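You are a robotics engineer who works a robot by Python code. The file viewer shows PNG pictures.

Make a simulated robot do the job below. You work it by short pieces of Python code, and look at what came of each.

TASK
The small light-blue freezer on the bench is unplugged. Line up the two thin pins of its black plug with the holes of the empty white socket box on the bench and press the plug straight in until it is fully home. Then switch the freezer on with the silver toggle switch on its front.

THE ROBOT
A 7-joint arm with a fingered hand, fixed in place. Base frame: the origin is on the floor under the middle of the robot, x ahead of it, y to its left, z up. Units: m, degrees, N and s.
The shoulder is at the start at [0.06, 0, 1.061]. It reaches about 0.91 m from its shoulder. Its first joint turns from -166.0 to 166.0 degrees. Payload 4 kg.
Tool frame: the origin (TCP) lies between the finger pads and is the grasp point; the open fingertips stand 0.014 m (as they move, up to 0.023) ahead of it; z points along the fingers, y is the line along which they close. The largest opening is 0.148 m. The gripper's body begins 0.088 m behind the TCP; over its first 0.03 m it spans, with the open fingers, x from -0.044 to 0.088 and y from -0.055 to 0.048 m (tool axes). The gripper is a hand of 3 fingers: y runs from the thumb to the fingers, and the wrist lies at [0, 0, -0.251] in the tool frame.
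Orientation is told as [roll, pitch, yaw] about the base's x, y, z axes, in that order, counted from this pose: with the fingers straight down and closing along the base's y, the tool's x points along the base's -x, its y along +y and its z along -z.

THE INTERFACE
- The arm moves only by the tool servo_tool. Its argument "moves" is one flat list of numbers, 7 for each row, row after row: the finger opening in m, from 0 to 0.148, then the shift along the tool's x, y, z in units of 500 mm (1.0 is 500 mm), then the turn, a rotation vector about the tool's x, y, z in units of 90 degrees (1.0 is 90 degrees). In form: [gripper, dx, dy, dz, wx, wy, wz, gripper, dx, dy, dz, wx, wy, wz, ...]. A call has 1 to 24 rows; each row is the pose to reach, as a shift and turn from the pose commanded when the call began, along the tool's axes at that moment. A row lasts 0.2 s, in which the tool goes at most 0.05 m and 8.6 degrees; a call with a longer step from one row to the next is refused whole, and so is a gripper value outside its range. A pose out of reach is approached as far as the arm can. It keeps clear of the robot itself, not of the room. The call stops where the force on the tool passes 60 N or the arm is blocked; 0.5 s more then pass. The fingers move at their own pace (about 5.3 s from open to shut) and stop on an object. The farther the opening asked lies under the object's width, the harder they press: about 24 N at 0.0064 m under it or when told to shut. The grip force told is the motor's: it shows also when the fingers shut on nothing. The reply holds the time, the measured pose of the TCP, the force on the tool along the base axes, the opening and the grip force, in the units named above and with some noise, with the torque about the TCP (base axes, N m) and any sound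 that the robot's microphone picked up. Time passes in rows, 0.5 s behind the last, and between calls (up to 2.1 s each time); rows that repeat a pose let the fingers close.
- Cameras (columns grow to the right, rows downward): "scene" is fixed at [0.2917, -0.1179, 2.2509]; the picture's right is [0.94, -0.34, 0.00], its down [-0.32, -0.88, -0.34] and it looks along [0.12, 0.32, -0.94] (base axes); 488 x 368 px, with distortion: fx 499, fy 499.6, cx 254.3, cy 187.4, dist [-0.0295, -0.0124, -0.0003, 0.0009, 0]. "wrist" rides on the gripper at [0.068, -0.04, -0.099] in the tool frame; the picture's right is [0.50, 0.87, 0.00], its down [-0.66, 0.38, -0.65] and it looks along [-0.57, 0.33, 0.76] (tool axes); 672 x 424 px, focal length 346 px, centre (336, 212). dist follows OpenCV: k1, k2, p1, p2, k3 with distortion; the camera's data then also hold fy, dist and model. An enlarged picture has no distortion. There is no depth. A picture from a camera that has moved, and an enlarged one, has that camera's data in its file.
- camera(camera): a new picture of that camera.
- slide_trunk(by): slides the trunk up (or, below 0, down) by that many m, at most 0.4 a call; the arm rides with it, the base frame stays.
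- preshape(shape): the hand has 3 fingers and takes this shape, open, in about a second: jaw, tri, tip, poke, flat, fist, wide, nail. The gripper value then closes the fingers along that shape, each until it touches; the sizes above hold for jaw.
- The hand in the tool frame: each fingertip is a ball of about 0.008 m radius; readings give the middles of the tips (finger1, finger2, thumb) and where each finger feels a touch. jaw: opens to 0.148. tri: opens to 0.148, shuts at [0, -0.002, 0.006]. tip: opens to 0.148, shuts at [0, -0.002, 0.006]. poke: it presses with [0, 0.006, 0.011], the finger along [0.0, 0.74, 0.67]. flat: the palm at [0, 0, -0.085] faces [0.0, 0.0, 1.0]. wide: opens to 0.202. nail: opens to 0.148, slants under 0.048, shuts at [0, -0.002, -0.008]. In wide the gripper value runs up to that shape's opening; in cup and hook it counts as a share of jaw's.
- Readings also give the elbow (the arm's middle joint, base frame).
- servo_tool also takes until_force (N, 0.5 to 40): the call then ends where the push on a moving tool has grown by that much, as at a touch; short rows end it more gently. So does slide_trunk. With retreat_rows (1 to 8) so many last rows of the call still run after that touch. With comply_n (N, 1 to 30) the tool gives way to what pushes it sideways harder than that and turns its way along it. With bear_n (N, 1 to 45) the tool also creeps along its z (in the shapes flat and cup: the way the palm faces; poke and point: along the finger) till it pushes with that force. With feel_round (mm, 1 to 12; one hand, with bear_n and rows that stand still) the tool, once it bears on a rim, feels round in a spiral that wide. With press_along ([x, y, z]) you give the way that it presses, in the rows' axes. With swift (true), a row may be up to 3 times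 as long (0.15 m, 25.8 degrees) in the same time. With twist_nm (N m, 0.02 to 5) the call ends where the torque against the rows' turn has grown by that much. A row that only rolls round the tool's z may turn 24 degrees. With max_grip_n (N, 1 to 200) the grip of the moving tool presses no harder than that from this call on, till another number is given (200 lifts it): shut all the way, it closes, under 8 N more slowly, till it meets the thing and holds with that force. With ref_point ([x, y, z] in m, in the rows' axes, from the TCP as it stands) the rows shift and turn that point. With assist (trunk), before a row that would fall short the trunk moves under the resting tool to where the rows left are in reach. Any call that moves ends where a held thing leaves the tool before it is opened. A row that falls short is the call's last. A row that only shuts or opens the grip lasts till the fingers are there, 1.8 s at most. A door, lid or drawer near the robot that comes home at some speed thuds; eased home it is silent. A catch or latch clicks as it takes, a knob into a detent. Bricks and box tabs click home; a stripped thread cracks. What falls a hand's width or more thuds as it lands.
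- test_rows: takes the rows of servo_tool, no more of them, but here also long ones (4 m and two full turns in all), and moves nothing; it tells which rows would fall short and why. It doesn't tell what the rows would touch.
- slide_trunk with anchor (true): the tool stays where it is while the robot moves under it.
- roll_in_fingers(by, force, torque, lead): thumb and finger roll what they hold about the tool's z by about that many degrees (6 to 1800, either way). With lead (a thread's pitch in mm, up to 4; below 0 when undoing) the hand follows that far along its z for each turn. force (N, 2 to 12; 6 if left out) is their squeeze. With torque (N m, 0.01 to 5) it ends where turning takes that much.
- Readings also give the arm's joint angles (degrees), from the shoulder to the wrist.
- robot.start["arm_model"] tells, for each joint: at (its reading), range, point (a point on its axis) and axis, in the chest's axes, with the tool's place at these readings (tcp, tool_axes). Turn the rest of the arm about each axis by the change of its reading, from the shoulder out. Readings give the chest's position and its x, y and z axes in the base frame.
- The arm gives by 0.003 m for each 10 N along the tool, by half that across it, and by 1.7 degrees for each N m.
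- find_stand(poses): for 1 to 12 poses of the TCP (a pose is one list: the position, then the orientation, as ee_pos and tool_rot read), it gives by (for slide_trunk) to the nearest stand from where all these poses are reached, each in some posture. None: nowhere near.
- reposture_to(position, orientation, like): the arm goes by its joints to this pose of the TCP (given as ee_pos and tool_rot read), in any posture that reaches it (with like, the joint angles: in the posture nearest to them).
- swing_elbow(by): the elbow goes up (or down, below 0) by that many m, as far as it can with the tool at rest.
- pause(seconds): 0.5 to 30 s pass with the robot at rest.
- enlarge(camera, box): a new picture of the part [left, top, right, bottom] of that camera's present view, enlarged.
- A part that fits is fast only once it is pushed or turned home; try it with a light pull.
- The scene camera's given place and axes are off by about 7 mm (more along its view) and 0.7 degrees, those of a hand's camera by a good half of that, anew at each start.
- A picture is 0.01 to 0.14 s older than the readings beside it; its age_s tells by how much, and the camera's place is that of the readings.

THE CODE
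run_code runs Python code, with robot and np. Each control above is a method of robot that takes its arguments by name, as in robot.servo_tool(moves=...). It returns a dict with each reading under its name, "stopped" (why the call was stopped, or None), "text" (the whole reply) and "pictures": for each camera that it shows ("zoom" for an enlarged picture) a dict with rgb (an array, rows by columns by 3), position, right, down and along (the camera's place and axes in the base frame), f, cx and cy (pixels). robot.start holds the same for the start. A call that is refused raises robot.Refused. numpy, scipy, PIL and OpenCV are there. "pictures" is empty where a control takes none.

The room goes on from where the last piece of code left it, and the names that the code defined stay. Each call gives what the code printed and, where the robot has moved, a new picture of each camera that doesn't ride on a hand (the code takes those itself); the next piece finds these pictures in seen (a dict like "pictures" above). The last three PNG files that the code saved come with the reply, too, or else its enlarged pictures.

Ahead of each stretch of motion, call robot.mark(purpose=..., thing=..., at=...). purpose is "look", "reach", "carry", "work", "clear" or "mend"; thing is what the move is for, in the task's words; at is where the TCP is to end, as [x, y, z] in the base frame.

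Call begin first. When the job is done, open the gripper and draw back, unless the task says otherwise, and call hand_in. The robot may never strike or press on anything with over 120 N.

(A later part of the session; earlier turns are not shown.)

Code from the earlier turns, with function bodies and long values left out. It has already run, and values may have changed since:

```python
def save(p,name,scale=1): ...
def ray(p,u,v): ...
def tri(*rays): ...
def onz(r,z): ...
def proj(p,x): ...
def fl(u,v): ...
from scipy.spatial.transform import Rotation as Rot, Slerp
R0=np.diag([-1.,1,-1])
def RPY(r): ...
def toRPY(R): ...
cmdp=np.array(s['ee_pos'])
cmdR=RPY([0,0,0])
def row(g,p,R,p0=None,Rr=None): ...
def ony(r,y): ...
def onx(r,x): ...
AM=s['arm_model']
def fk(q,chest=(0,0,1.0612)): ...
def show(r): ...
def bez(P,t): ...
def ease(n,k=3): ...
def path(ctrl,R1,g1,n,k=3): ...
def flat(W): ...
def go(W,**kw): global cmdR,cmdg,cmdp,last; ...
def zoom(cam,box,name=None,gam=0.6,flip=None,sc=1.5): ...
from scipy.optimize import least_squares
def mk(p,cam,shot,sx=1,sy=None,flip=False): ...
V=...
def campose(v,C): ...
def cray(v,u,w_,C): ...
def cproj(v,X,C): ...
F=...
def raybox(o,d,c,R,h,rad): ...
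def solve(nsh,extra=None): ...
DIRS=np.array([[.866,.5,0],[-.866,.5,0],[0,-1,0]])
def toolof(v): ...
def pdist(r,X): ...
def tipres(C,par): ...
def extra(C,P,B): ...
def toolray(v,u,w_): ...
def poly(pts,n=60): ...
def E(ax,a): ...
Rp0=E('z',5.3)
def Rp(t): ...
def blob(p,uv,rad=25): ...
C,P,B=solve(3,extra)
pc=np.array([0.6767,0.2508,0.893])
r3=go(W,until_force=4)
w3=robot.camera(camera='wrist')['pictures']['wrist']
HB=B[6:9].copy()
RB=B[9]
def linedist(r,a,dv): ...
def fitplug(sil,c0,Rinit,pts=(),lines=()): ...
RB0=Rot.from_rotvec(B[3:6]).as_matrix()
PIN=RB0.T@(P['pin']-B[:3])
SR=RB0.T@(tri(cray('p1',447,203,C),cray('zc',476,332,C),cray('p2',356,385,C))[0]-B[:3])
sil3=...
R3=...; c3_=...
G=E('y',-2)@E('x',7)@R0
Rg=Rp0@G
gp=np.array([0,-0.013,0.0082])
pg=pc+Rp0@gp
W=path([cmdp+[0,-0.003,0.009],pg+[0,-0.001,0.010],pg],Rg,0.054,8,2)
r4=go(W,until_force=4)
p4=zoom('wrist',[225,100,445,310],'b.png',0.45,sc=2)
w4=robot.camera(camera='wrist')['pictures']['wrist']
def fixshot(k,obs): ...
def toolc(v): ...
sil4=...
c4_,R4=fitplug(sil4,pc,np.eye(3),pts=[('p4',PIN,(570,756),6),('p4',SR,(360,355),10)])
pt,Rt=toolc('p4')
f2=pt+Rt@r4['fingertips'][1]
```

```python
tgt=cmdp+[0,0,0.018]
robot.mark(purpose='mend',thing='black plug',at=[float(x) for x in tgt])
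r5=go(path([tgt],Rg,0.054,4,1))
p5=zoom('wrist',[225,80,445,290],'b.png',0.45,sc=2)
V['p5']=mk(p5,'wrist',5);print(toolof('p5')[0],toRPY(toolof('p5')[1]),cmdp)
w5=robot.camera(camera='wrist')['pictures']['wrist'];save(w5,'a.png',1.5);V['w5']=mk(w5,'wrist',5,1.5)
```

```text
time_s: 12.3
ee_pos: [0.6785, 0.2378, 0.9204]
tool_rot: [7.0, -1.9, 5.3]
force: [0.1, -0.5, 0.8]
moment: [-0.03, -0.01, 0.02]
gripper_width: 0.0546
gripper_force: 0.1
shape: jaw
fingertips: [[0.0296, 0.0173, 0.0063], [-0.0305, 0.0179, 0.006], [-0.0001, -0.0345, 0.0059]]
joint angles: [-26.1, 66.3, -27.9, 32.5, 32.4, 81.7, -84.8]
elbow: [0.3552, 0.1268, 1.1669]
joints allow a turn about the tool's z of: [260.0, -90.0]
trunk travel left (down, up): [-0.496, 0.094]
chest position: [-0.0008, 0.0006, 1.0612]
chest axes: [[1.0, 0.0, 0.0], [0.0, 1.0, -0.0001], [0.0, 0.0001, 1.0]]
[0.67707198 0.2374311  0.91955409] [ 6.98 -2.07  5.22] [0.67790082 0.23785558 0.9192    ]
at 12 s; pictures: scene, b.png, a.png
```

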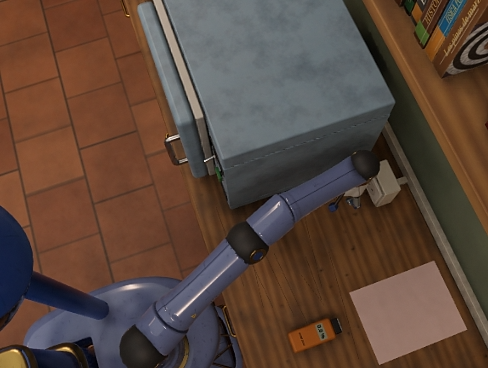

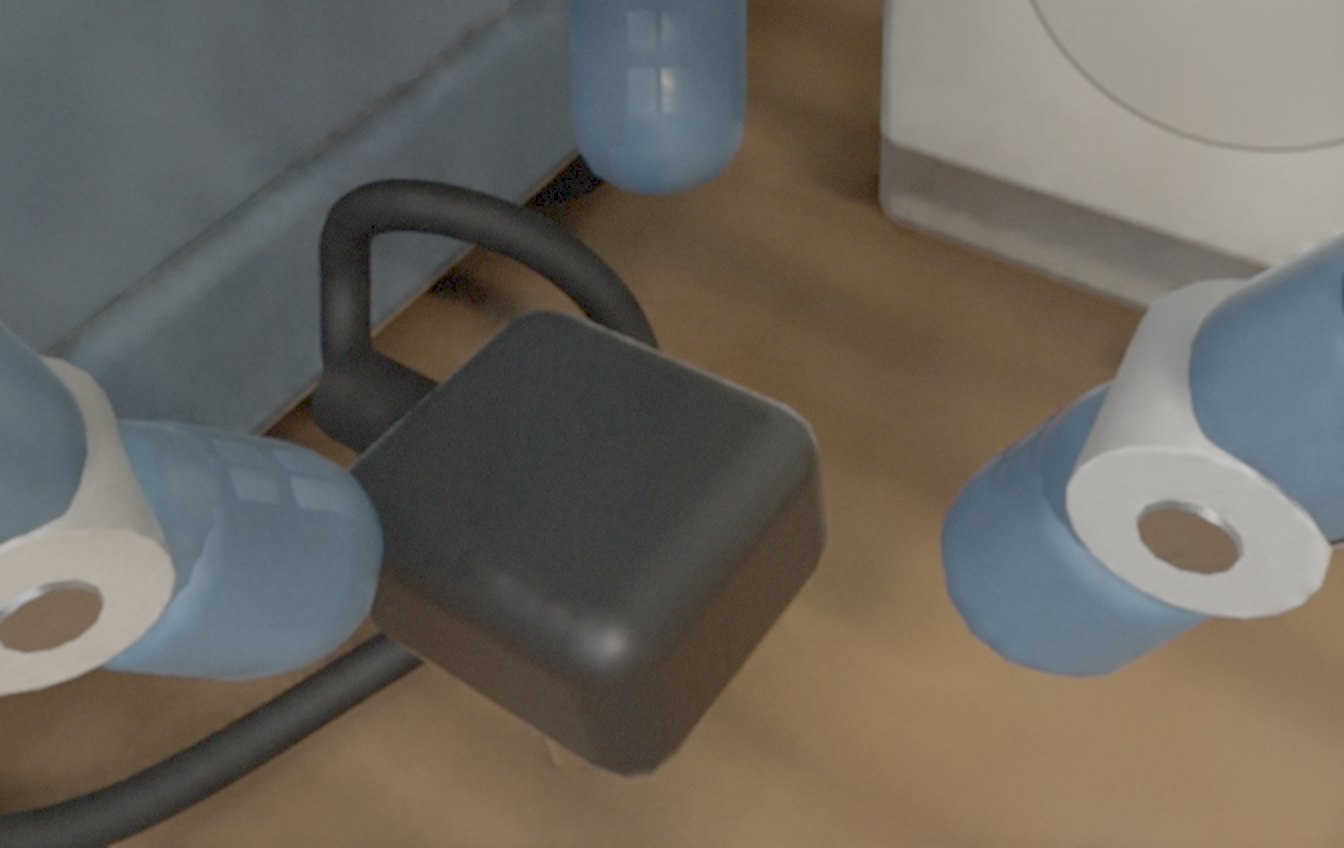

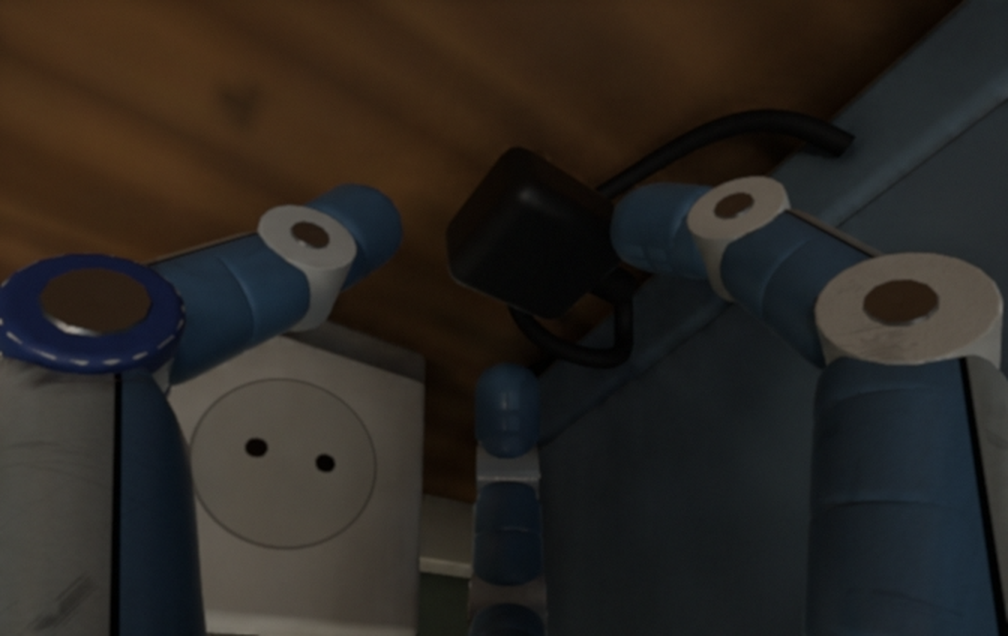

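```python
fixshot(5,[('w5','hL',(325.5,463),.7),('w5','hR',(256.5,447.5),.7),('w5','cord',(846,146),1.5)])
sil5={'p5':[(355,464),(400,420),(445,378),(505,323),(538,310),(570,315),(660,350),(730,381),(785,406),(815,440),(823,500),(824,550),(805,585),(740,670),(672,752),(645,772),(612,772),(540,731),(430,664),(385,634)]}
c5_,R5=fitplug(sil5,pc,np.eye(3),pts=[('p5',PIN,(572,749),6),('p5',SR,(350,398),10)])
pt,Rt=toolc('p5');print(pt,toRPY(Rt))
print('pins',c5_+R5@PIN,c5_+R5@(PIN*[-1,1,1]),'SR',c5_+R5@SR)
for q in [(520,230),(590,278),(625,325)]:
    o,d=cray('p5',*q,C)
    print(q,[onx((R5.T@(o-c5_),R5.T@d),x) for x in (0.022,0.025,0.028)])
```

```text
shot 5 0.8 [ 0.5 -0.2  0.5] [ 0.01 -0.04 -0.02]
cost 2.9 c [0.6728 0.2463 0.8937] drot [-3.6  0.4 -1.3] sd [0.3 0.2 0.4] [1.1 1.  0.7]
[0.67760226 0.23726735 0.92013129] [ 6.98 -2.1   5.2 ]
pins [0.66352508 0.24498664 0.8639701 ] [0.68162257 0.24458459 0.86384156] SR [0.67242746 0.28011471 0.89475695]
(520, 230) [array([0.022 , 0.0243, 0.0133]), array([0.025 , 0.0278, 0.0098]), array([0.028 , 0.0314, 0.0064])]
(590, 278) [array([0.022 , 0.0148, 0.01  ]), array([0.025 , 0.018 , 0.0064]), array([0.028 , 0.0212, 0.0029])]
(625, 325) [array([0.022 , 0.0109, 0.0047]), array([0.025, 0.014, 0.001]), array([ 0.028 ,  0.017 , -0.0028])]
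at 12 s; pictures: none, as the robot has not moved
```

```python
Rg=RPY([5,-0.3,-1.3]);gp=np.array([0,-0.0163,0.0075]);pg=c5_+R5@gp+[0.0003,0.0004,-0.0004]
print(pg,[(R5.T@(pg+Rg@(d*r_+[0,0,.006])-c5_)).round(4) for d,r_ in zip(DIRS,(.035,.035,.012))])
sl=Slerp([0,1],Rot.from_matrix([cmdR,Rg]));W=[]
for u,h in zip([.2,.55,.85,1,1,1,1,1],[0,.03,.1,.25,.48,.72,.9,1]):
    W.append((0.054,cmdp+(pg-cmdp)*[u,u,h],sl(u).as_matrix()))
robot.mark(purpose='reach',thing='black plug',at=[float(x) for x in pg])
r6=go(W,until_force=3)
p6=zoom('wrist',[225,100,445,310],'b.png',0.45,sc=2)
V['p6']=mk(p6,'wrist',6);print(toolof('p6')[0],toRPY(toolof('p6')[1]),cmdp)
w6=robot.camera(camera='wrist')['pictures']['wrist'];save(w6,'a.png',1.5);V['w6']=mk(w6,'wrist',6,1.5)
```

```text
[0.67282863 0.23090825 0.90180047] [array([-0.03  ,  0.0024,  0.0034]), array([0.0307, 0.0023, 0.0042]), array([ 0.0004, -0.0268, -0.0006])]
time_s: 14.3
ee_pos: [0.6737, 0.2313, 0.9026]
tool_rot: [5.0, -0.3, -1.4]
force: [0.4, -0.7, -0.1]
moment: [0.04, 0.0, -0.03]
gripper_width: 0.0548
gripper_force: 0.1
shape: jaw
fingertips: [[0.0296, 0.0173, 0.0063], [-0.0293, 0.0176, 0.0047], [-0.0001, -0.0345, 0.0059]]
joint angles: [-26.9, 67.3, -29.0, 33.8, 31.6, 81.2, -78.1]
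elbow: [0.3577, 0.1304, 1.1604]
joints allow a turn about the tool's z of: [250.0, -100.0]
trunk travel left (down, up): [-0.496, 0.094]
chest position: [-0.0007, 0.0007, 1.0612]
chest axes: [[1.0, 0.0, -0.0001], [0.0, 1.0, -0.0002], [0.0001, 0.0002, 1.0]]
[0.67374956 0.23081082 0.90254015] [ 5.03 -0.41 -1.42] [0.67282863 0.23090825 0.90180047]
at 14 s; pictures: scene, b.png, a.png
```

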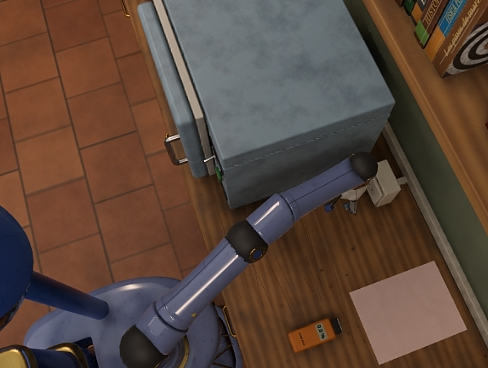

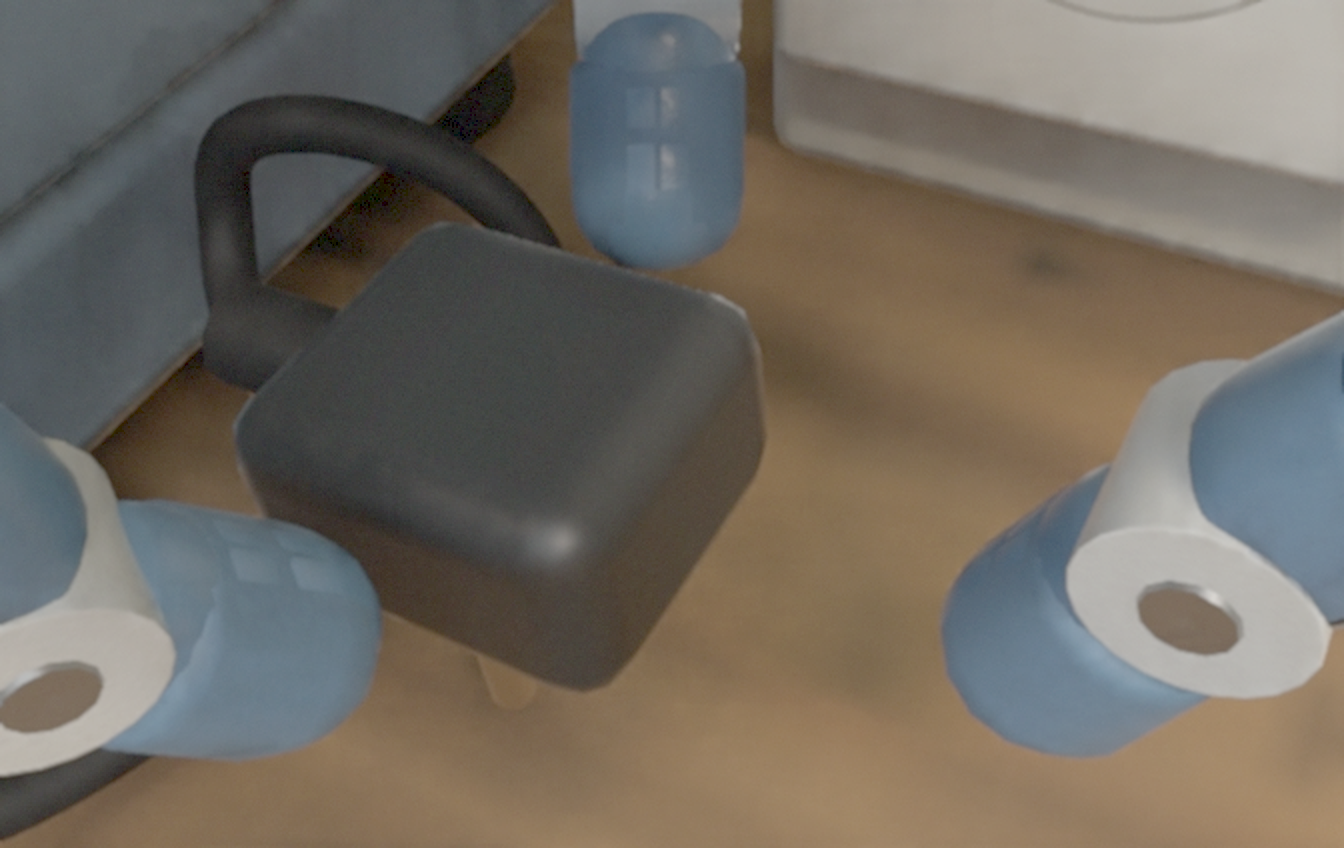

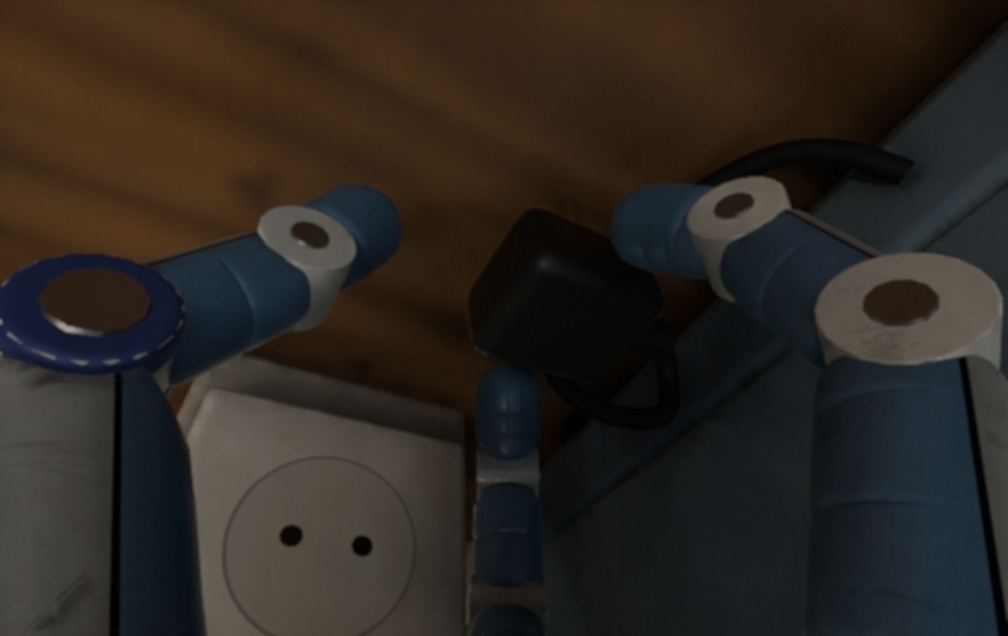

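```python
fixshot(6,[('w6','hL',(362,546),.7),('w6','hR',(291,536),.7),('w6','cord',(906,173),1.5)])
sil6={'p6':[(234,432),(248,401),(300,346),(350,295),(415,234),(442,222),(480,228),(560,248),(640,270),(715,293),(748,316),(762,370),(765,435),(750,480),(690,570),(620,672),(590,690),(555,685),(480,654),(390,613),(255,500)]}
c6_,R6=fitplug(sil6,pc,np.eye(3),pts=[('p6',PIN,(512,687),6),('p6',SR,(245,335),10)])
pt,Rt=toolc('p6');print(pt,toRPY(Rt))
tp=[(R6.T@(pt+Rt@(d*r_+[0,0,.006])-c6_)).round(4) for d,r_ in zip(DIRS,(.035,.035,.012))];print(tp)
if abs(tp[0][0]+tp[1][0])<0.005 and abs(tp[0][1]-tp[1][1])<0.004:
    robot.mark(purpose='reach',thing='black plug',at=[float(x) for x in pg])
    r7=go([(0.0,cmdp,cmdR)]*3)
    p7=zoom('wrist',[225,100,445,310],'b.png',0.45,sc=2)
    V['p7']=mk(p7,'wrist',7);print(toolof('p7')[0],toRPY(toolof('p7')[1]),cmdp)
    w7=robot.camera(camera='wrist')['pictures']['wrist'];save(w7,'a.png',1.5);V['w7']=mk(w7,'wrist',7,1.5)
```

```text
shot 6 1.0 [ 0.4 -0.5 -0.5] [-0.04 -0.02 -0.01]
cost 5.5 c [0.6728 0.2463 0.8938] drot [-3.3  0.3 -1.2] sd [0.2 0.2 0.3] [0.9 1.  0.9]
[0.67424023 0.23027991 0.90202219] [ 4.99 -0.44 -1.42]
[array([-0.0285,  0.0019,  0.0035]), array([0.0322, 0.0016, 0.0043]), array([ 0.0018, -0.0274, -0.0003])]
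time_s: 17.1
ee_pos: [0.6738, 0.2311, 0.9024]
tool_rot: [5.0, -0.3, -1.4]
force: [-0.2, 0.1, -0.4]
mean force: [0.08, -0.15, 0.08]
moment: [0.03, 0.02, -0.02]
gripper_width: 0.0204
gripper_force: 23.7
shape: jaw
fingertips: [[0.0228, 0.0133, 0.0045], [-0.022, 0.0119, 0.0055], [-0.0006, -0.0025, 0.0023]]
touch: [[0.0183, 0.0131, 0.0051], [-0.0169, 0.0121, 0.0056], [0.0002, 0.0017, 0.0045]]
joint angles: [-26.9, 67.3, -29.0, 33.9, 31.6, 81.2, -78.2]
elbow: [0.3577, 0.1304, 1.1604]
joints allow a turn about the tool's z of: [250.0, -100.0]
trunk travel left (down, up): [-0.496, 0.094]
chest position: [-0.0006, 0.0006, 1.0612]
chest axes: [[1.0, 0.0, -0.0002], [0.0, 1.0, -0.0001], [0.0002, 0.0001, 1.0]]
[0.67374122 0.23069388 0.90242569] [ 5.02 -0.41 -1.42] [0.67282863 0.23090825 0.90180047]
at 17 s; pictures: scene, b.png, a.png
```

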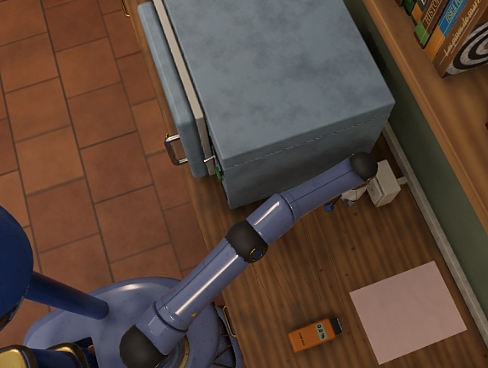

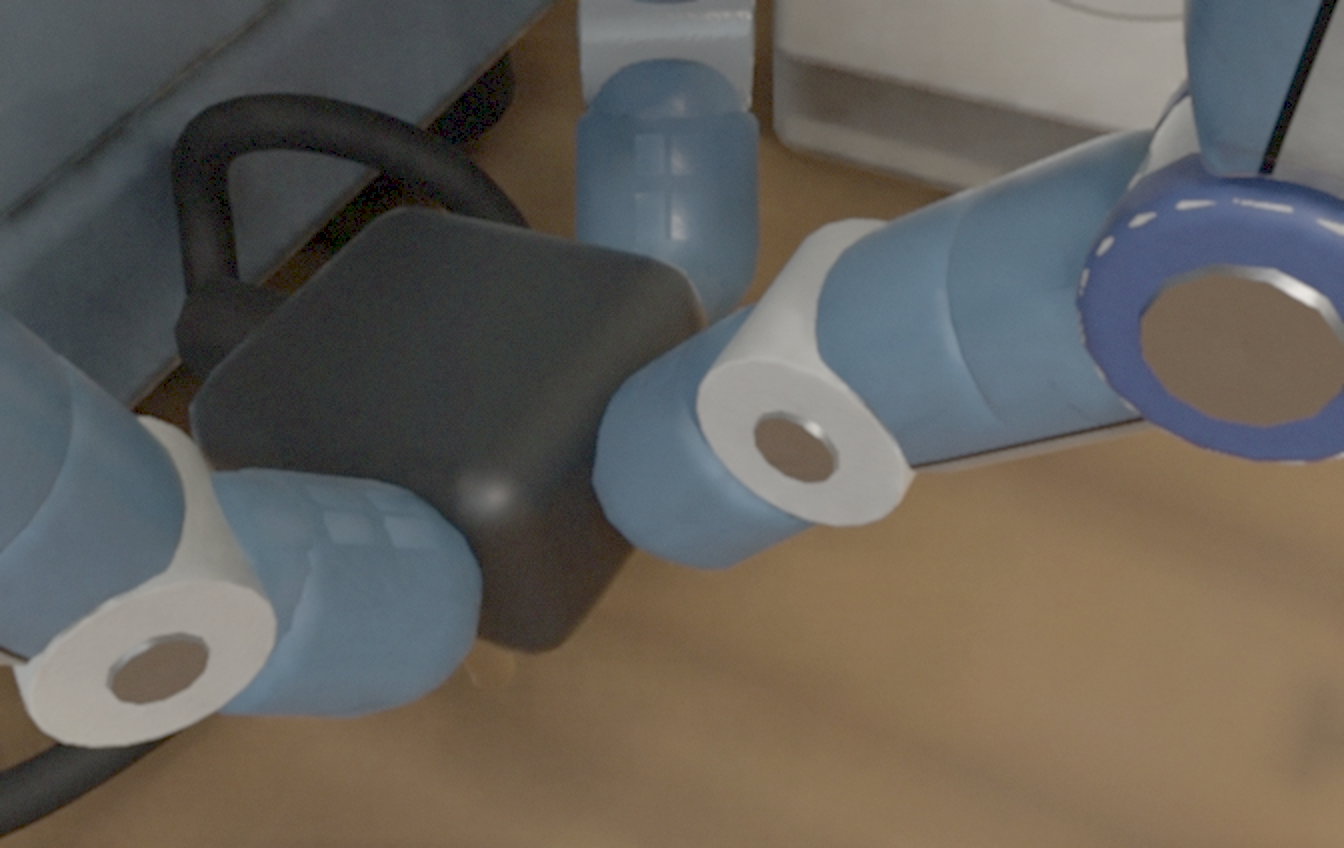

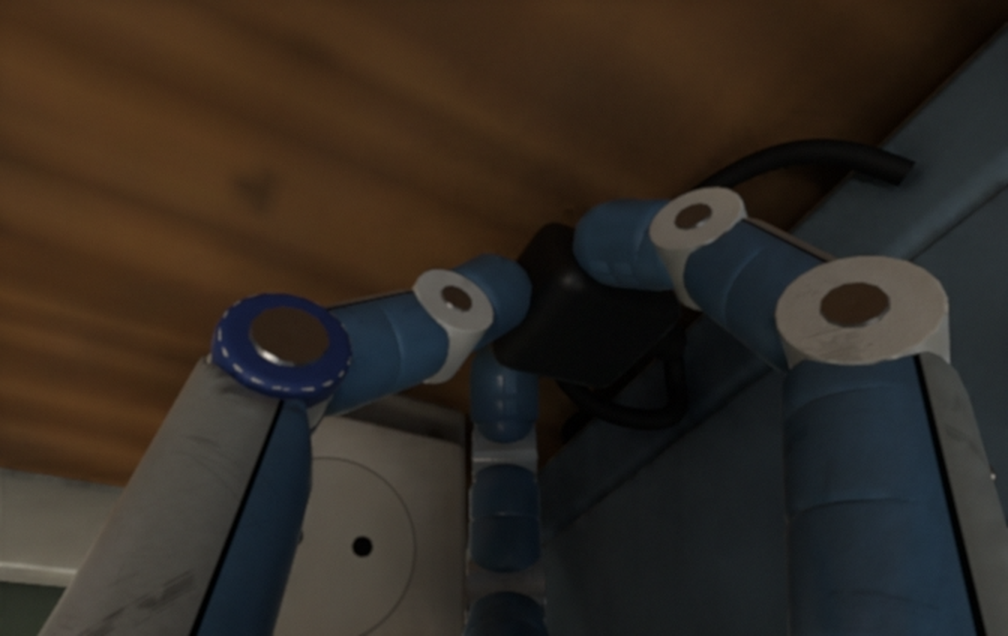

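```python
C[7]=C[6].copy()
sil7={'p7':[(190,415),(203,380),(250,331),(300,286),(370,224),(400,208),(440,211),(520,227),(600,247),(660,260),(690,280),(704,318),(625,560),(595,603),(565,640),(540,652),(505,646),(482,637),(200,447)]}
c7_,R7=fitplug(sil7,pc,np.eye(3),pts=[('p7',PIN,(491,665),5),('p7',SR,(215,325),10)])
pt,Rt=toolc('p7');print(pt,toRPY(Rt))
ct=Rt.T@(c7_-pt);Rpt=Rt.T@R7
print('plug in tool',ct.round(4),Rot.from_matrix(Rpt@R0).as_rotvec(degrees=True).round(1))
print([(R7.T@(pt+Rt@f-c7_)).round(4) for f in r7['fingertips']],[(R7.T@(pt+Rt@f-c7_)).round(4) for f in r7['touch']])
```

```text
cost 4.7 c [0.6736 0.2518 0.894 ] drot [-7.8  0.6 -2.1] sd [0.3 0.3 0.4] [0.8 0.8 0.8]
[0.6742319  0.23016297 0.90190774] [ 4.98 -0.43 -1.43]
plug in tool [0.0012 0.0208 0.0097] [12.7  0.9  0.7]
[array([-0.0216, -0.0087,  0.003 ]), array([ 0.0233, -0.0094,  0.0025]), array([ 0.002 , -0.0244,  0.0021])] [array([-0.0171, -0.0087,  0.0025]), array([ 0.0182, -0.0093,  0.0024]), array([ 0.0012, -0.0198,  0.0009])]
at 17 s; pictures: none, as the robot has not moved
```

```python
hole=(P['hL']+P['hR'])/2;print(hole)
Rp1=E('y',-90)@E('z',90)
def tool_for(c,R): 
    Rt_=R@Rpt.T;return c-Rt_@ct,Rt_
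cs=cmdp+cmdR@ct;Rs=cmdR@Rpt
ce=hole+[-0.031-0.013,0,0]
rs=Rot.from_matrix(Rs).as_rotvec()
def carry(u):
    c=bez([cs,cs+[-0.002,-0.012,0.03],ce+[-0.025,0,0.002],ce],u)
    t=np.clip((u-0.04)/0.96,0,1)
    R=E('y',-90*t)@E('z',90*t)@Rot.from_rotvec(rs*(1-t)**2).as_matrix()
    return c,R
W=[]
for u in ease(20,2):
    c,R=carry(u);p,Rt_=tool_for(c,R);W.append((0.0,p,Rt_))
    kn=np.array([p+Rt_@(d*r_+[0,0,-.05]) for d,r_ in zip(DIRS,(.056,.056,.045))])
    palm=np.array([p+Rt_@[.05*np.cos(a),.05*np.sin(a),z] for a in np.linspace(0,6.28,24) for z in(-.088,-.136,-.25)])
    pins=[c+R@(PIN*[k,1,1]) for k in(1,-1)]
    print(round(u,2),p.round(3),'kn max x,y',(kn.max(0)[:2]+.014).round(3),'min z',(kn[:,2].min()-.014).round(3),'palm',palm.max(0)[:2].round(3),palm[:,2].min().round(3),'pinz',round(min(q[2] for q in pins),3),'SR',(c+R@SR).round(3),'reach',np.linalg.norm(p-Rt_[:,2]*.251-[.06,0,1.061]).round(3))
print(robot.test_rows(moves=flat(W))['text'])
def ik(p,R,q0,chest=(-0.0007,0.0006,1.0612)):
    lo,hi=np.array(AM['range']).T
    def res(q):
        a,b,_=fk(q,np.array(chest));return np.r_[(a-p)*1000,Rot.from_matrix(b@R.T).as_rotvec(degrees=True)*4,(q-q0)*0.01]
    o=least_squares(res,np.clip(q0,lo+.01,hi-.01),bounds=(lo,hi));return o.x,np.linalg.norm(o.fun[:6])
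q=np.array(r7['joint angles'])
for w_ in W:
    q,e=ik(w_[1],w_[2],q);print(q.round(0),round(e,2),fk(q)[2][3].round(3))
```

```text
[0.74926912 0.21384682 0.92784363]
0.02 [0.673 0.23  0.904] kn max x,y [0.735 0.269] min z 0.936 palm [0.722 0.272] 0.987 pinz 0.866 SR [0.672 0.286 0.894] reach 0.652
0.07 [0.673 0.228 0.907] kn max x,y [0.733 0.267] min z 0.939 palm [0.719 0.27 ] 0.99 pinz 0.87 SR [0.671 0.284 0.898] reach 0.643
0.12 [0.675 0.226 0.911] kn max x,y [0.727 0.268] min z 0.943 palm [0.713 0.266] 0.99 pinz 0.873 SR [0.668 0.281 0.902] reach 0.624
0.17 [0.676 0.224 0.916] kn max x,y [0.72  0.269] min z 0.942 palm [0.707 0.263] 0.99 pinz 0.877 SR [0.665 0.278 0.906] reach 0.606
0.23 [0.678 0.222 0.92 ] kn max x,y [0.713 0.27 ] min z 0.94 palm [0.702 0.26 ] 0.989 pinz 0.88 SR [0.663 0.275 0.908] reach 0.59
0.28 [0.68  0.22  0.924] kn max x,y [0.706 0.271] min z 0.938 palm [0.697 0.257] 0.987 pinz 0.884 SR [0.661 0.271 0.909] reach 0.574
0.34 [0.681 0.218 0.928] kn max x,y [0.699 0.272] min z 0.936 palm [0.691 0.254] 0.986 pinz 0.887 SR [0.659 0.267 0.91 ] reach 0.558
0.39 [0.683 0.216 0.931] kn max x,y [0.698 0.272] min z 0.934 palm [0.686 0.253] 0.983 pinz 0.89 SR [0.659 0.262 0.91 ] reach 0.544
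0.45 [0.685 0.215 0.935] kn max x,y [0.699 0.273] min z 0.932 palm [0.681 0.251] 0.981 pinz 0.894 SR [0.659 0.258 0.909] reach 0.53
0.5 [0.686 0.213 0.938] kn max x,y [0.699 0.273] min z 0.93 palm [0.675 0.25 ] 0.978 pinz 0.897 SR [0.66  0.253 0.908] reach 0.517
0.55 [0.688 0.212 0.941] kn max x,y [0.698 0.274] min z 0.929 palm [0.67  0.249] 0.975 pinz 0.9 SR [0.662 0.248 0.907] reach 0.504
0.61 [0.689 0.211 0.944] kn max x,y [0.697 0.274] min z 0.927 palm [0.664 0.249] 0.971 pinz 0.904 SR [0.664 0.243 0.905] reach 0.492
0.66 [0.691 0.211 0.946] kn max x,y [0.695 0.274] min z 0.926 palm [0.658 0.25 ] 0.966 pinz 0.907 SR [0.667 0.238 0.903] reach 0.482
0.72 [0.692 0.21  0.948] kn max x,y [0.693 0.275] min z 0.925 palm [0.653 0.251] 0.961 pinz 0.91 SR [0.671 0.233 0.901] reach 0.472
0.77 [0.694 0.211 0.95 ] kn max x,y [0.69  0.275] min z 0.924 palm [0.647 0.252] 0.955 pinz 0.914 SR [0.676 0.229 0.899] reach 0.463
0.83 [0.695 0.211 0.951] kn max x,y [0.686 0.275] min z 0.924 palm [0.641 0.254] 0.948 pinz 0.917 SR [0.682 0.224 0.898] reach 0.457
0.88 [0.696 0.212 0.951] kn max x,y [0.683 0.276] min z 0.923 palm [0.636 0.257] 0.94 pinz 0.92 SR [0.687 0.22  0.896] reach 0.452
0.93 [0.698 0.213 0.951] kn max x,y [0.679 0.276] min z 0.922 palm [0.631 0.26 ] 0.932 pinz 0.924 SR [0.694 0.217 0.895] reach 0.45
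0.98 [0.7   0.214 0.951] kn max x,y [0.677 0.276] min z 0.921 palm [0.627 0.262] 0.925 pinz 0.926 SR [0.699 0.214 0.894] reach 0.451
1.0 [0.7   0.215 0.95 ] kn max x,y [0.676 0.277] min z 0.92 palm [0.626 0.264] 0.921 pinz 0.928 SR [0.702 0.213 0.894] reach 0.452
every row is in reach
fingertips at the last pose, as now bent (base frame): [[0.703, 0.192, 0.937], [0.703, 0.237, 0.937], [0.704, 0.215, 0.952]]
[-27.  67. -29.  34.  32.  81. -78.] 0.0 [0.356 0.13  1.162]
[-28.  64. -29.  41.  31.  76. -83.] 0.0 [0.346 0.135 1.183]
[-31.  58. -29.  52.  31.  67. -91.] 0.0 [0.329 0.14  1.212]
[-32.  54. -28.  60.  30.  59. -98.] 0.0 [0.315 0.141 1.234]
[ -33.   50.  -27.   67.   29.   51. -105.] 0.0 [0.303 0.139 1.252]
[ -34.   47.  -25.   73.   29.   44. -112.] 0.0 [0.293 0.136 1.266]
[ -34.   44.  -24.   78.   28.   37. -119.] 0.0 [0.284 0.132 1.278]
[ -34.   42.  -22.   82.   27.   30. -124.] 0.0 [0.276 0.128 1.288]
[ -34.   40.  -20.   87.   25.   23. -130.] 0.0 [0.27  0.124 1.296]
[ -33.   39.  -19.   90.   23.   17. -134.] 0.0 [0.265 0.121 1.302]
[ -34.   38.  -18.   94.   21.   10. -138.] 0.0 [0.261 0.119 1.307]
[ -35.   37.  -18.   97.   18.    3. -141.] 0.0 [0.256 0.122 1.309]
[ -37.   37.  -20.   99.   16.   -3. -143.] 0.0 [0.252 0.13  1.309]
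[ -41.   38.  -24.  102.   15.   -9. -145.] 0.0 [0.247 0.142 1.305]
[ -45.   40.  -28.  104.   16.  -15. -148.] 0.0 [0.242 0.158 1.299]
[ -49.   42.  -32.  106.   18.  -21. -151.] 0.0 [0.237 0.177 1.289]
[ -54.   46.  -36.  107.   21.  -26. -155.] 0.0 [0.233 0.197 1.276]
[ -57.   50.  -40.  107.   24.  -32. -158.] 0.0 [0.228 0.218 1.258]
[ -60.   53.  -42.  107.   28.  -35. -161.] 0.0 [0.225 0.235 1.24 ]
[ -61.   55.  -43.  107.   30.  -37. -162.] 0.0 [0.223 0.244 1.23 ]
at 17 s; pictures: scene
```

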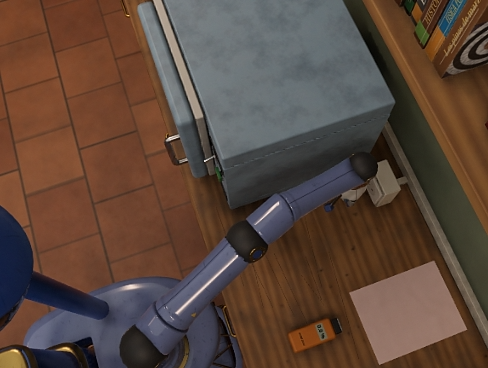

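```python
W=[(0.0,)+tool_for(*carry(u*0.7)) for u in ease(14,2)]
robot.mark(purpose='carry',thing='black plug',at=[float(x) for x in tool_for(*carry(1))[0]])
r8=go(W,until_force=10)
p8=zoom('wrist',[225,100,445,310],'b.png',0.45,sc=2);V['p8']=mk(p8,'wrist',8)
w8=robot.camera(camera='wrist')['pictures']['wrist'];save(w8,'a.png',1.5);V['w8']=mk(w8,'wrist',8,1.5)
c8=zoom('scene',[300,145,400,220],'c.png',0.6,sc=2)
```

```text
time_s: 20.4
ee_pos: [0.6914, 0.2101, 0.9489]
tool_rot: [-47.2, -24.9, 77.1]
force: [-1.3, 1.6, -1.0]
moment: [0.04, 0.07, 0.0]
gripper_width: 0.0193
gripper_force: 23.5
shape: jaw
fingertips: [[0.0228, 0.0133, 0.0045], [-0.0229, 0.0111, 0.0051], [-0.0002, -0.0035, 0.0038]]
touch: [[0.0185, 0.0129, 0.0049], [-0.0175, 0.011, 0.005], [0.0, 0.0021, 0.005]]
joint angles: [-38.7, 37.4, -21.3, 101.3, 18.3, -7.2, -147.8]
elbow: [0.2472, 0.1342, 1.3077]
joints allow a turn about the tool's z of: [360.0, -180.0]
trunk travel left (down, up): [-0.496, 0.094]
chest position: [-0.0002, 0.0001, 1.0618]
chest axes: [[1.0, 0.0, -0.0001], [0.0, 1.0, -0.0002], [0.0001, 0.0002, 1.0]]
at 21 s; pictures: scene, b.png, a.png, c.png
```

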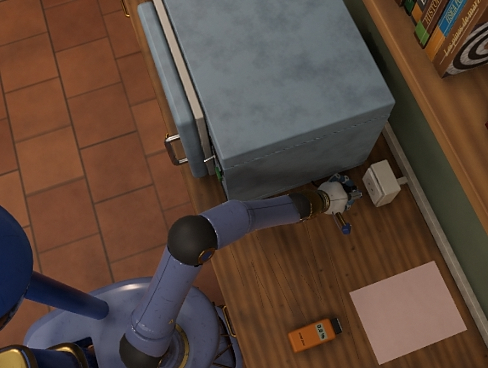

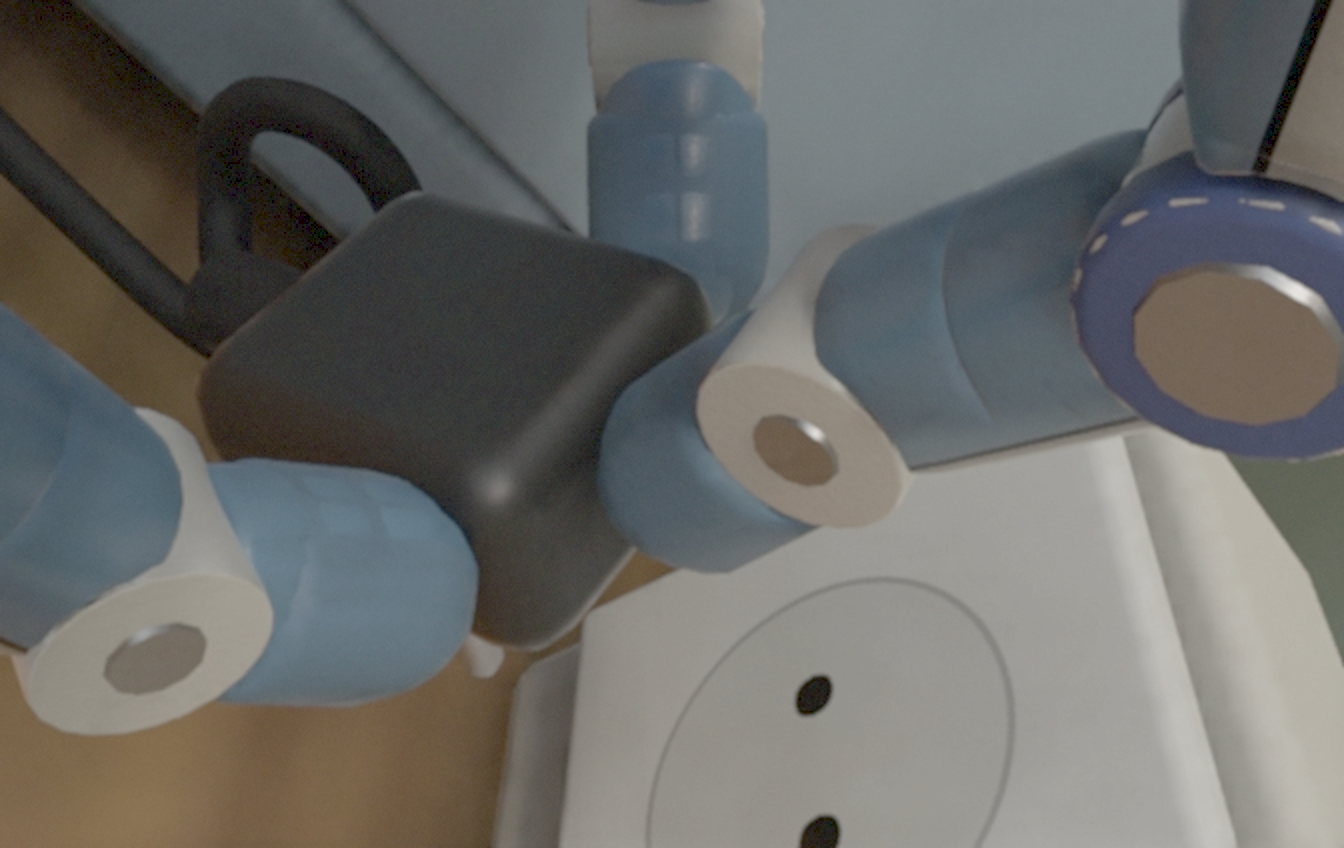

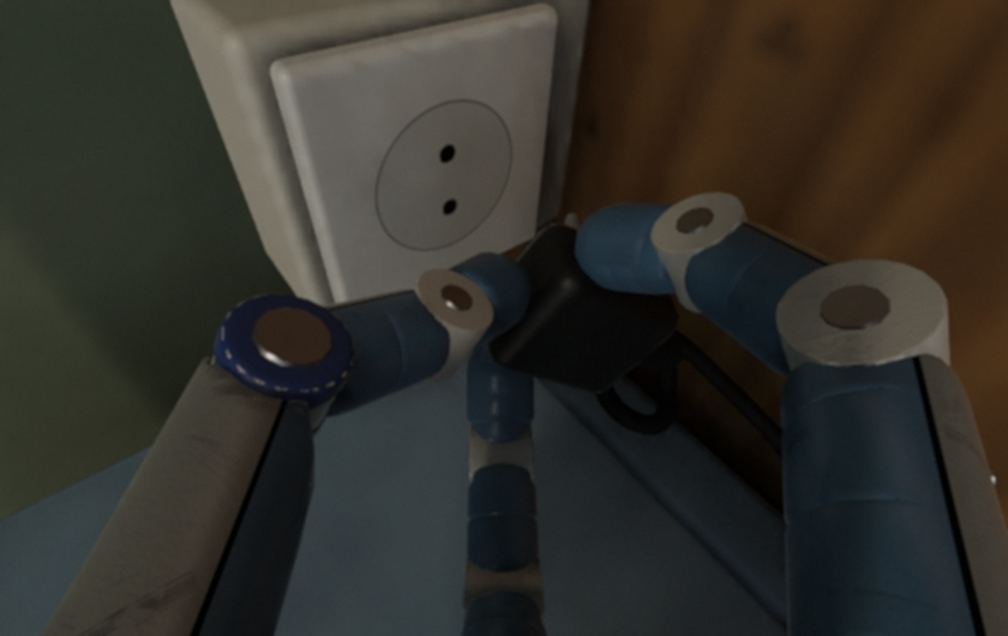

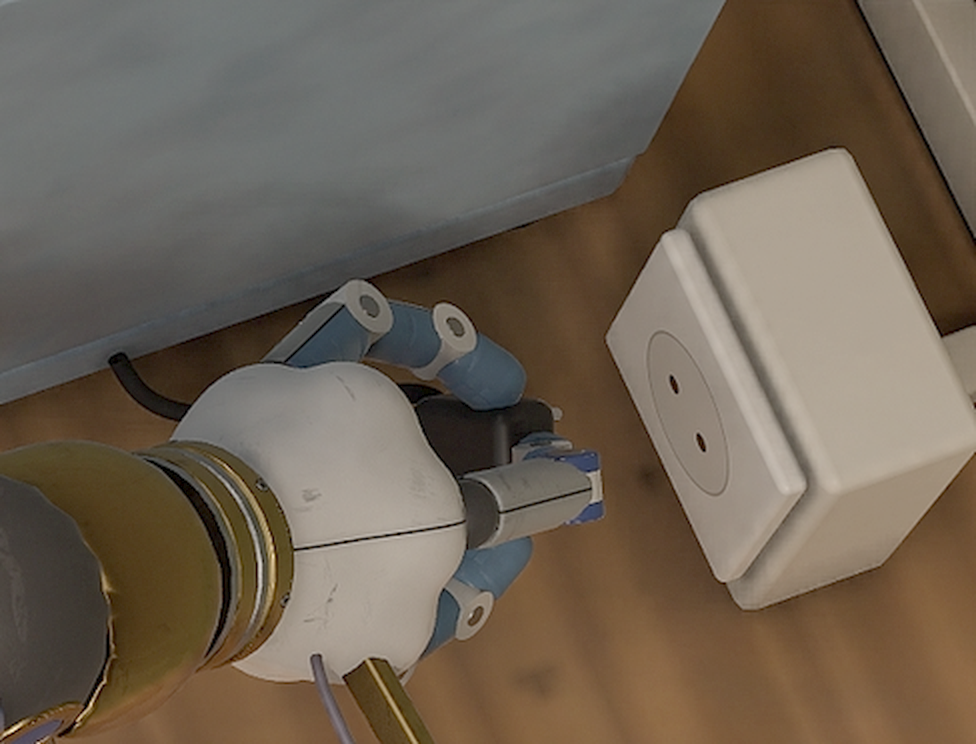

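```python
F['hL'].append(('p8',)+blob(p8,(814,695),30)+(1.5,));F['hR'].append(('w8',447.5,153.5,0.8))
F['knot'].append(('w8',590,127,3));F['knot3'].append(('w8',783,38,4))
F['hL']+=[('w5',325.5,463,.7),('w6',362,546,.7)];F['hR']+=[('w5',256.5,447.5,.7),('w6',291,536,.7)]
print(cproj('p8',P['hL'],C),F['hL'][-3],cproj('w8',P['hR'],C))
C,P,B=solve(9,extra)
V['c8']=mk(c8,'scene',None)
sil8={'p8':[(198,392),(212,355),(260,309),(310,265),(380,208),(412,193),(445,197),(520,216),(600,239),(665,261),(695,283),(710,322),(630,556),(597,598),(565,636),(535,650),(500,645),(476,635),(208,440)]}
pt,Rt=toolc('p8');print(pt,toRPY(Rt),cmdp,toRPY(cmdR))
c8_,R8=fitplug(sil8,pt+Rt@ct,Rt@Rpt,pts=[('p8',PIN,(485,660),4),('p8',SR,(225,305),10),('c8',PIN*[-1,1,1],(556,413),2)])
print('plug in tool',(Rt.T@(c8_-pt)).round(4),Rot.from_matrix(Rt.T@R8@R0).as_rotvec(degrees=True).round(1))
```

```text
[829.63062318 697.32811318] ('p8', np.float64(813.7925577416595), np.float64(695.5504704875963), 1.5) [441.0583857  153.92666216]
cost 21.299743083267597 267
scene [-0.6  1.2  1.4] [-0.6  -0.28  0.3 ]
wrist [ 0.3 -2.9  7.1] [ 0.1  -0.54  0.22]
0 [ 0.  -0.1 -0. ] [-0.01  0.01 -0.01]
1 [-0.1 -0.   0.2] [ 0.   -0.01  0.01]
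2 [-0.2  0.3 -0.5] [0.   0.02 0.  ]
3 [-0. -0. -0.] [ 0.  0. -0.]
4 [ 0.  0. -0.] [-0.  0. -0.]
5 [0.2 0.  0.3] [ 0.   -0.02 -0.  ]
6 [-0.1 -0.2 -0.5] [-0.01  0.02 -0.01]
7 [0. 0. 0.] [-0. -0.  0.]
8 [0.3 0.1 0.3] [ 0.01 -0.02 -0.01]
hL [0.7493 0.2236 0.9265] [0.7 0.7 0.9]
hR [0.7494 0.2046 0.9265] [0.7 0.7 0.9]
knot [0.7523 0.216  0.8611] [1.2 1.  1.4]
rear [0.7755 0.2992 0.8772] [1.6 1.4 2.3]
cord [0.6097 0.2966 0.8905] [0.7 1.  1.3]
scr [0.5644 0.2721 0.8611] [1.1 1.3 1.5]
knot2 [0.5464 0.2698 0.861 ] [1.  1.3 1.5]
knot3 [0.6951 0.1682 0.861 ] [1.1 0.9 1.5]
ttip [0.3287 0.3836 1.073 ] [1.6 0.9 1.8]
tbase [0.3567 0.3835 1.0866] [1.6 0.9 1.7]
front [0.3601 0.302  0.8786] [1.8 1.7 4.3]
pin [0.6671 0.251  0.8621] [0.8 0.8 1.1]
plug [0.6766 0.2508 0.8919] [1.4 0.7 5.4] [0.0353 0.0393 0.0245] 0.0063 sd [ 0.6  0.7  0.9 15.8 24.8 10.7  0.3  0.2  0.3  0.7]
[0.69133946 0.20962298 0.94871246] [-47.21 -24.79  77.03] [0.69173933 0.21049999 0.94745987] [-47.23 -24.69  76.91]
cost 6.9 c [0.6869 0.2196 0.9287] drot [3.3 1.1 0.3] sd [0.2 0.3 0.2] [0.7 0.7 0.6]
plug in tool [0.0004 0.0205 0.01  ] [11.  -0.5  3.3]
at 21 s; pictures: none, as the robot has not moved
```

```python
ct=Rt.T@(c8_-pt);Rpt=Rt.T@R8
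hole=(P['hL']+P['hR'])/2
ce=hole+[-0.031-0.010,0,0]
cs=cmdp+cmdR@ct;Rs=cmdR@Rpt
sl=Slerp([0,1],Rot.from_matrix([Rs,Rp1]))
W=[(0.0,)+tool_for(cs+(ce-cs)*u,sl(min(u,1)).as_matrix()) for u in ease(8,2)]
t=robot.test_rows(moves=flat(W));print(t['text'])
robot.mark(purpose='carry',thing='black plug',at=[float(x) for x in W[-1][1]])
r9=go(W,until_force=10)
def look(k,box=[225,100,445,310],sbox=[325,155,395,210]):
    p=zoom('wrist',box,'b.png',0.5,sc=2);V['p%d'%k]=mk(p,'wrist',k)
    w_=robot.camera(camera='wrist')['pictures']['wrist'];save(w_,'a.png',1.5);V['w%d'%k]=mk(w_,'wrist',k,1.5)
    c=zoom('scene',sbox,'c.png',0.6,sc=2);V['c%d'%k]=mk(c,'scene',None)
    print(toolof('p%d'%k)[0].round(4),cmdp.round(4),Rot.from_matrix(toolof('p%d'%k)[1]@cmdR.T).as_rotvec(degrees=True).round(2))
    return p,w_,c
p9,w9,c9=look(9)
```

```text
every row is in reach
fingertips at the last pose, as now bent (base frame): [[0.705, 0.192, 0.935], [0.706, 0.238, 0.935], [0.707, 0.216, 0.951]]
time_s: 23.1
ee_pos: [0.7011, 0.218, 0.9477]
tool_rot: [-78.8, 3.1, 90.0]
force: [-1.5, 2.6, -1.0]
moment: [0.14, 0.2, 0.01]
gripper_width: 0.0197
gripper_force: 23.9
shape: jaw
fingertips: [[0.0224, 0.0129, 0.0045], [-0.0218, 0.0097, 0.0042], [-0.0002, -0.0035, 0.0038]]
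touch: [[0.0188, 0.0137, 0.0037], [-0.0181, 0.0105, 0.004], [-0.0002, 0.0017, 0.0033]]
joint angles: [-70.4, 66.4, -56.9, 105.6, 28.4, -31.7, -148.7]
elbow: [0.1973, 0.288, 1.1784]
joints allow a turn about the tool's z of: [360.0, -130.0]
trunk travel left (down, up): [-0.496, 0.094]
chest position: [-0.0003, 0.0003, 1.062]
chest axes: [[1.0, 0.0001, 0.0], [-0.0001, 1.0, -0.0004], [0.0, 0.0004, 1.0]]
[0.7027 0.2166 0.9481] [0.7024 0.2158 0.9485] [0.27 0.14 0.14]
at 23 s; pictures: scene, b.png, a.png, c.png
```

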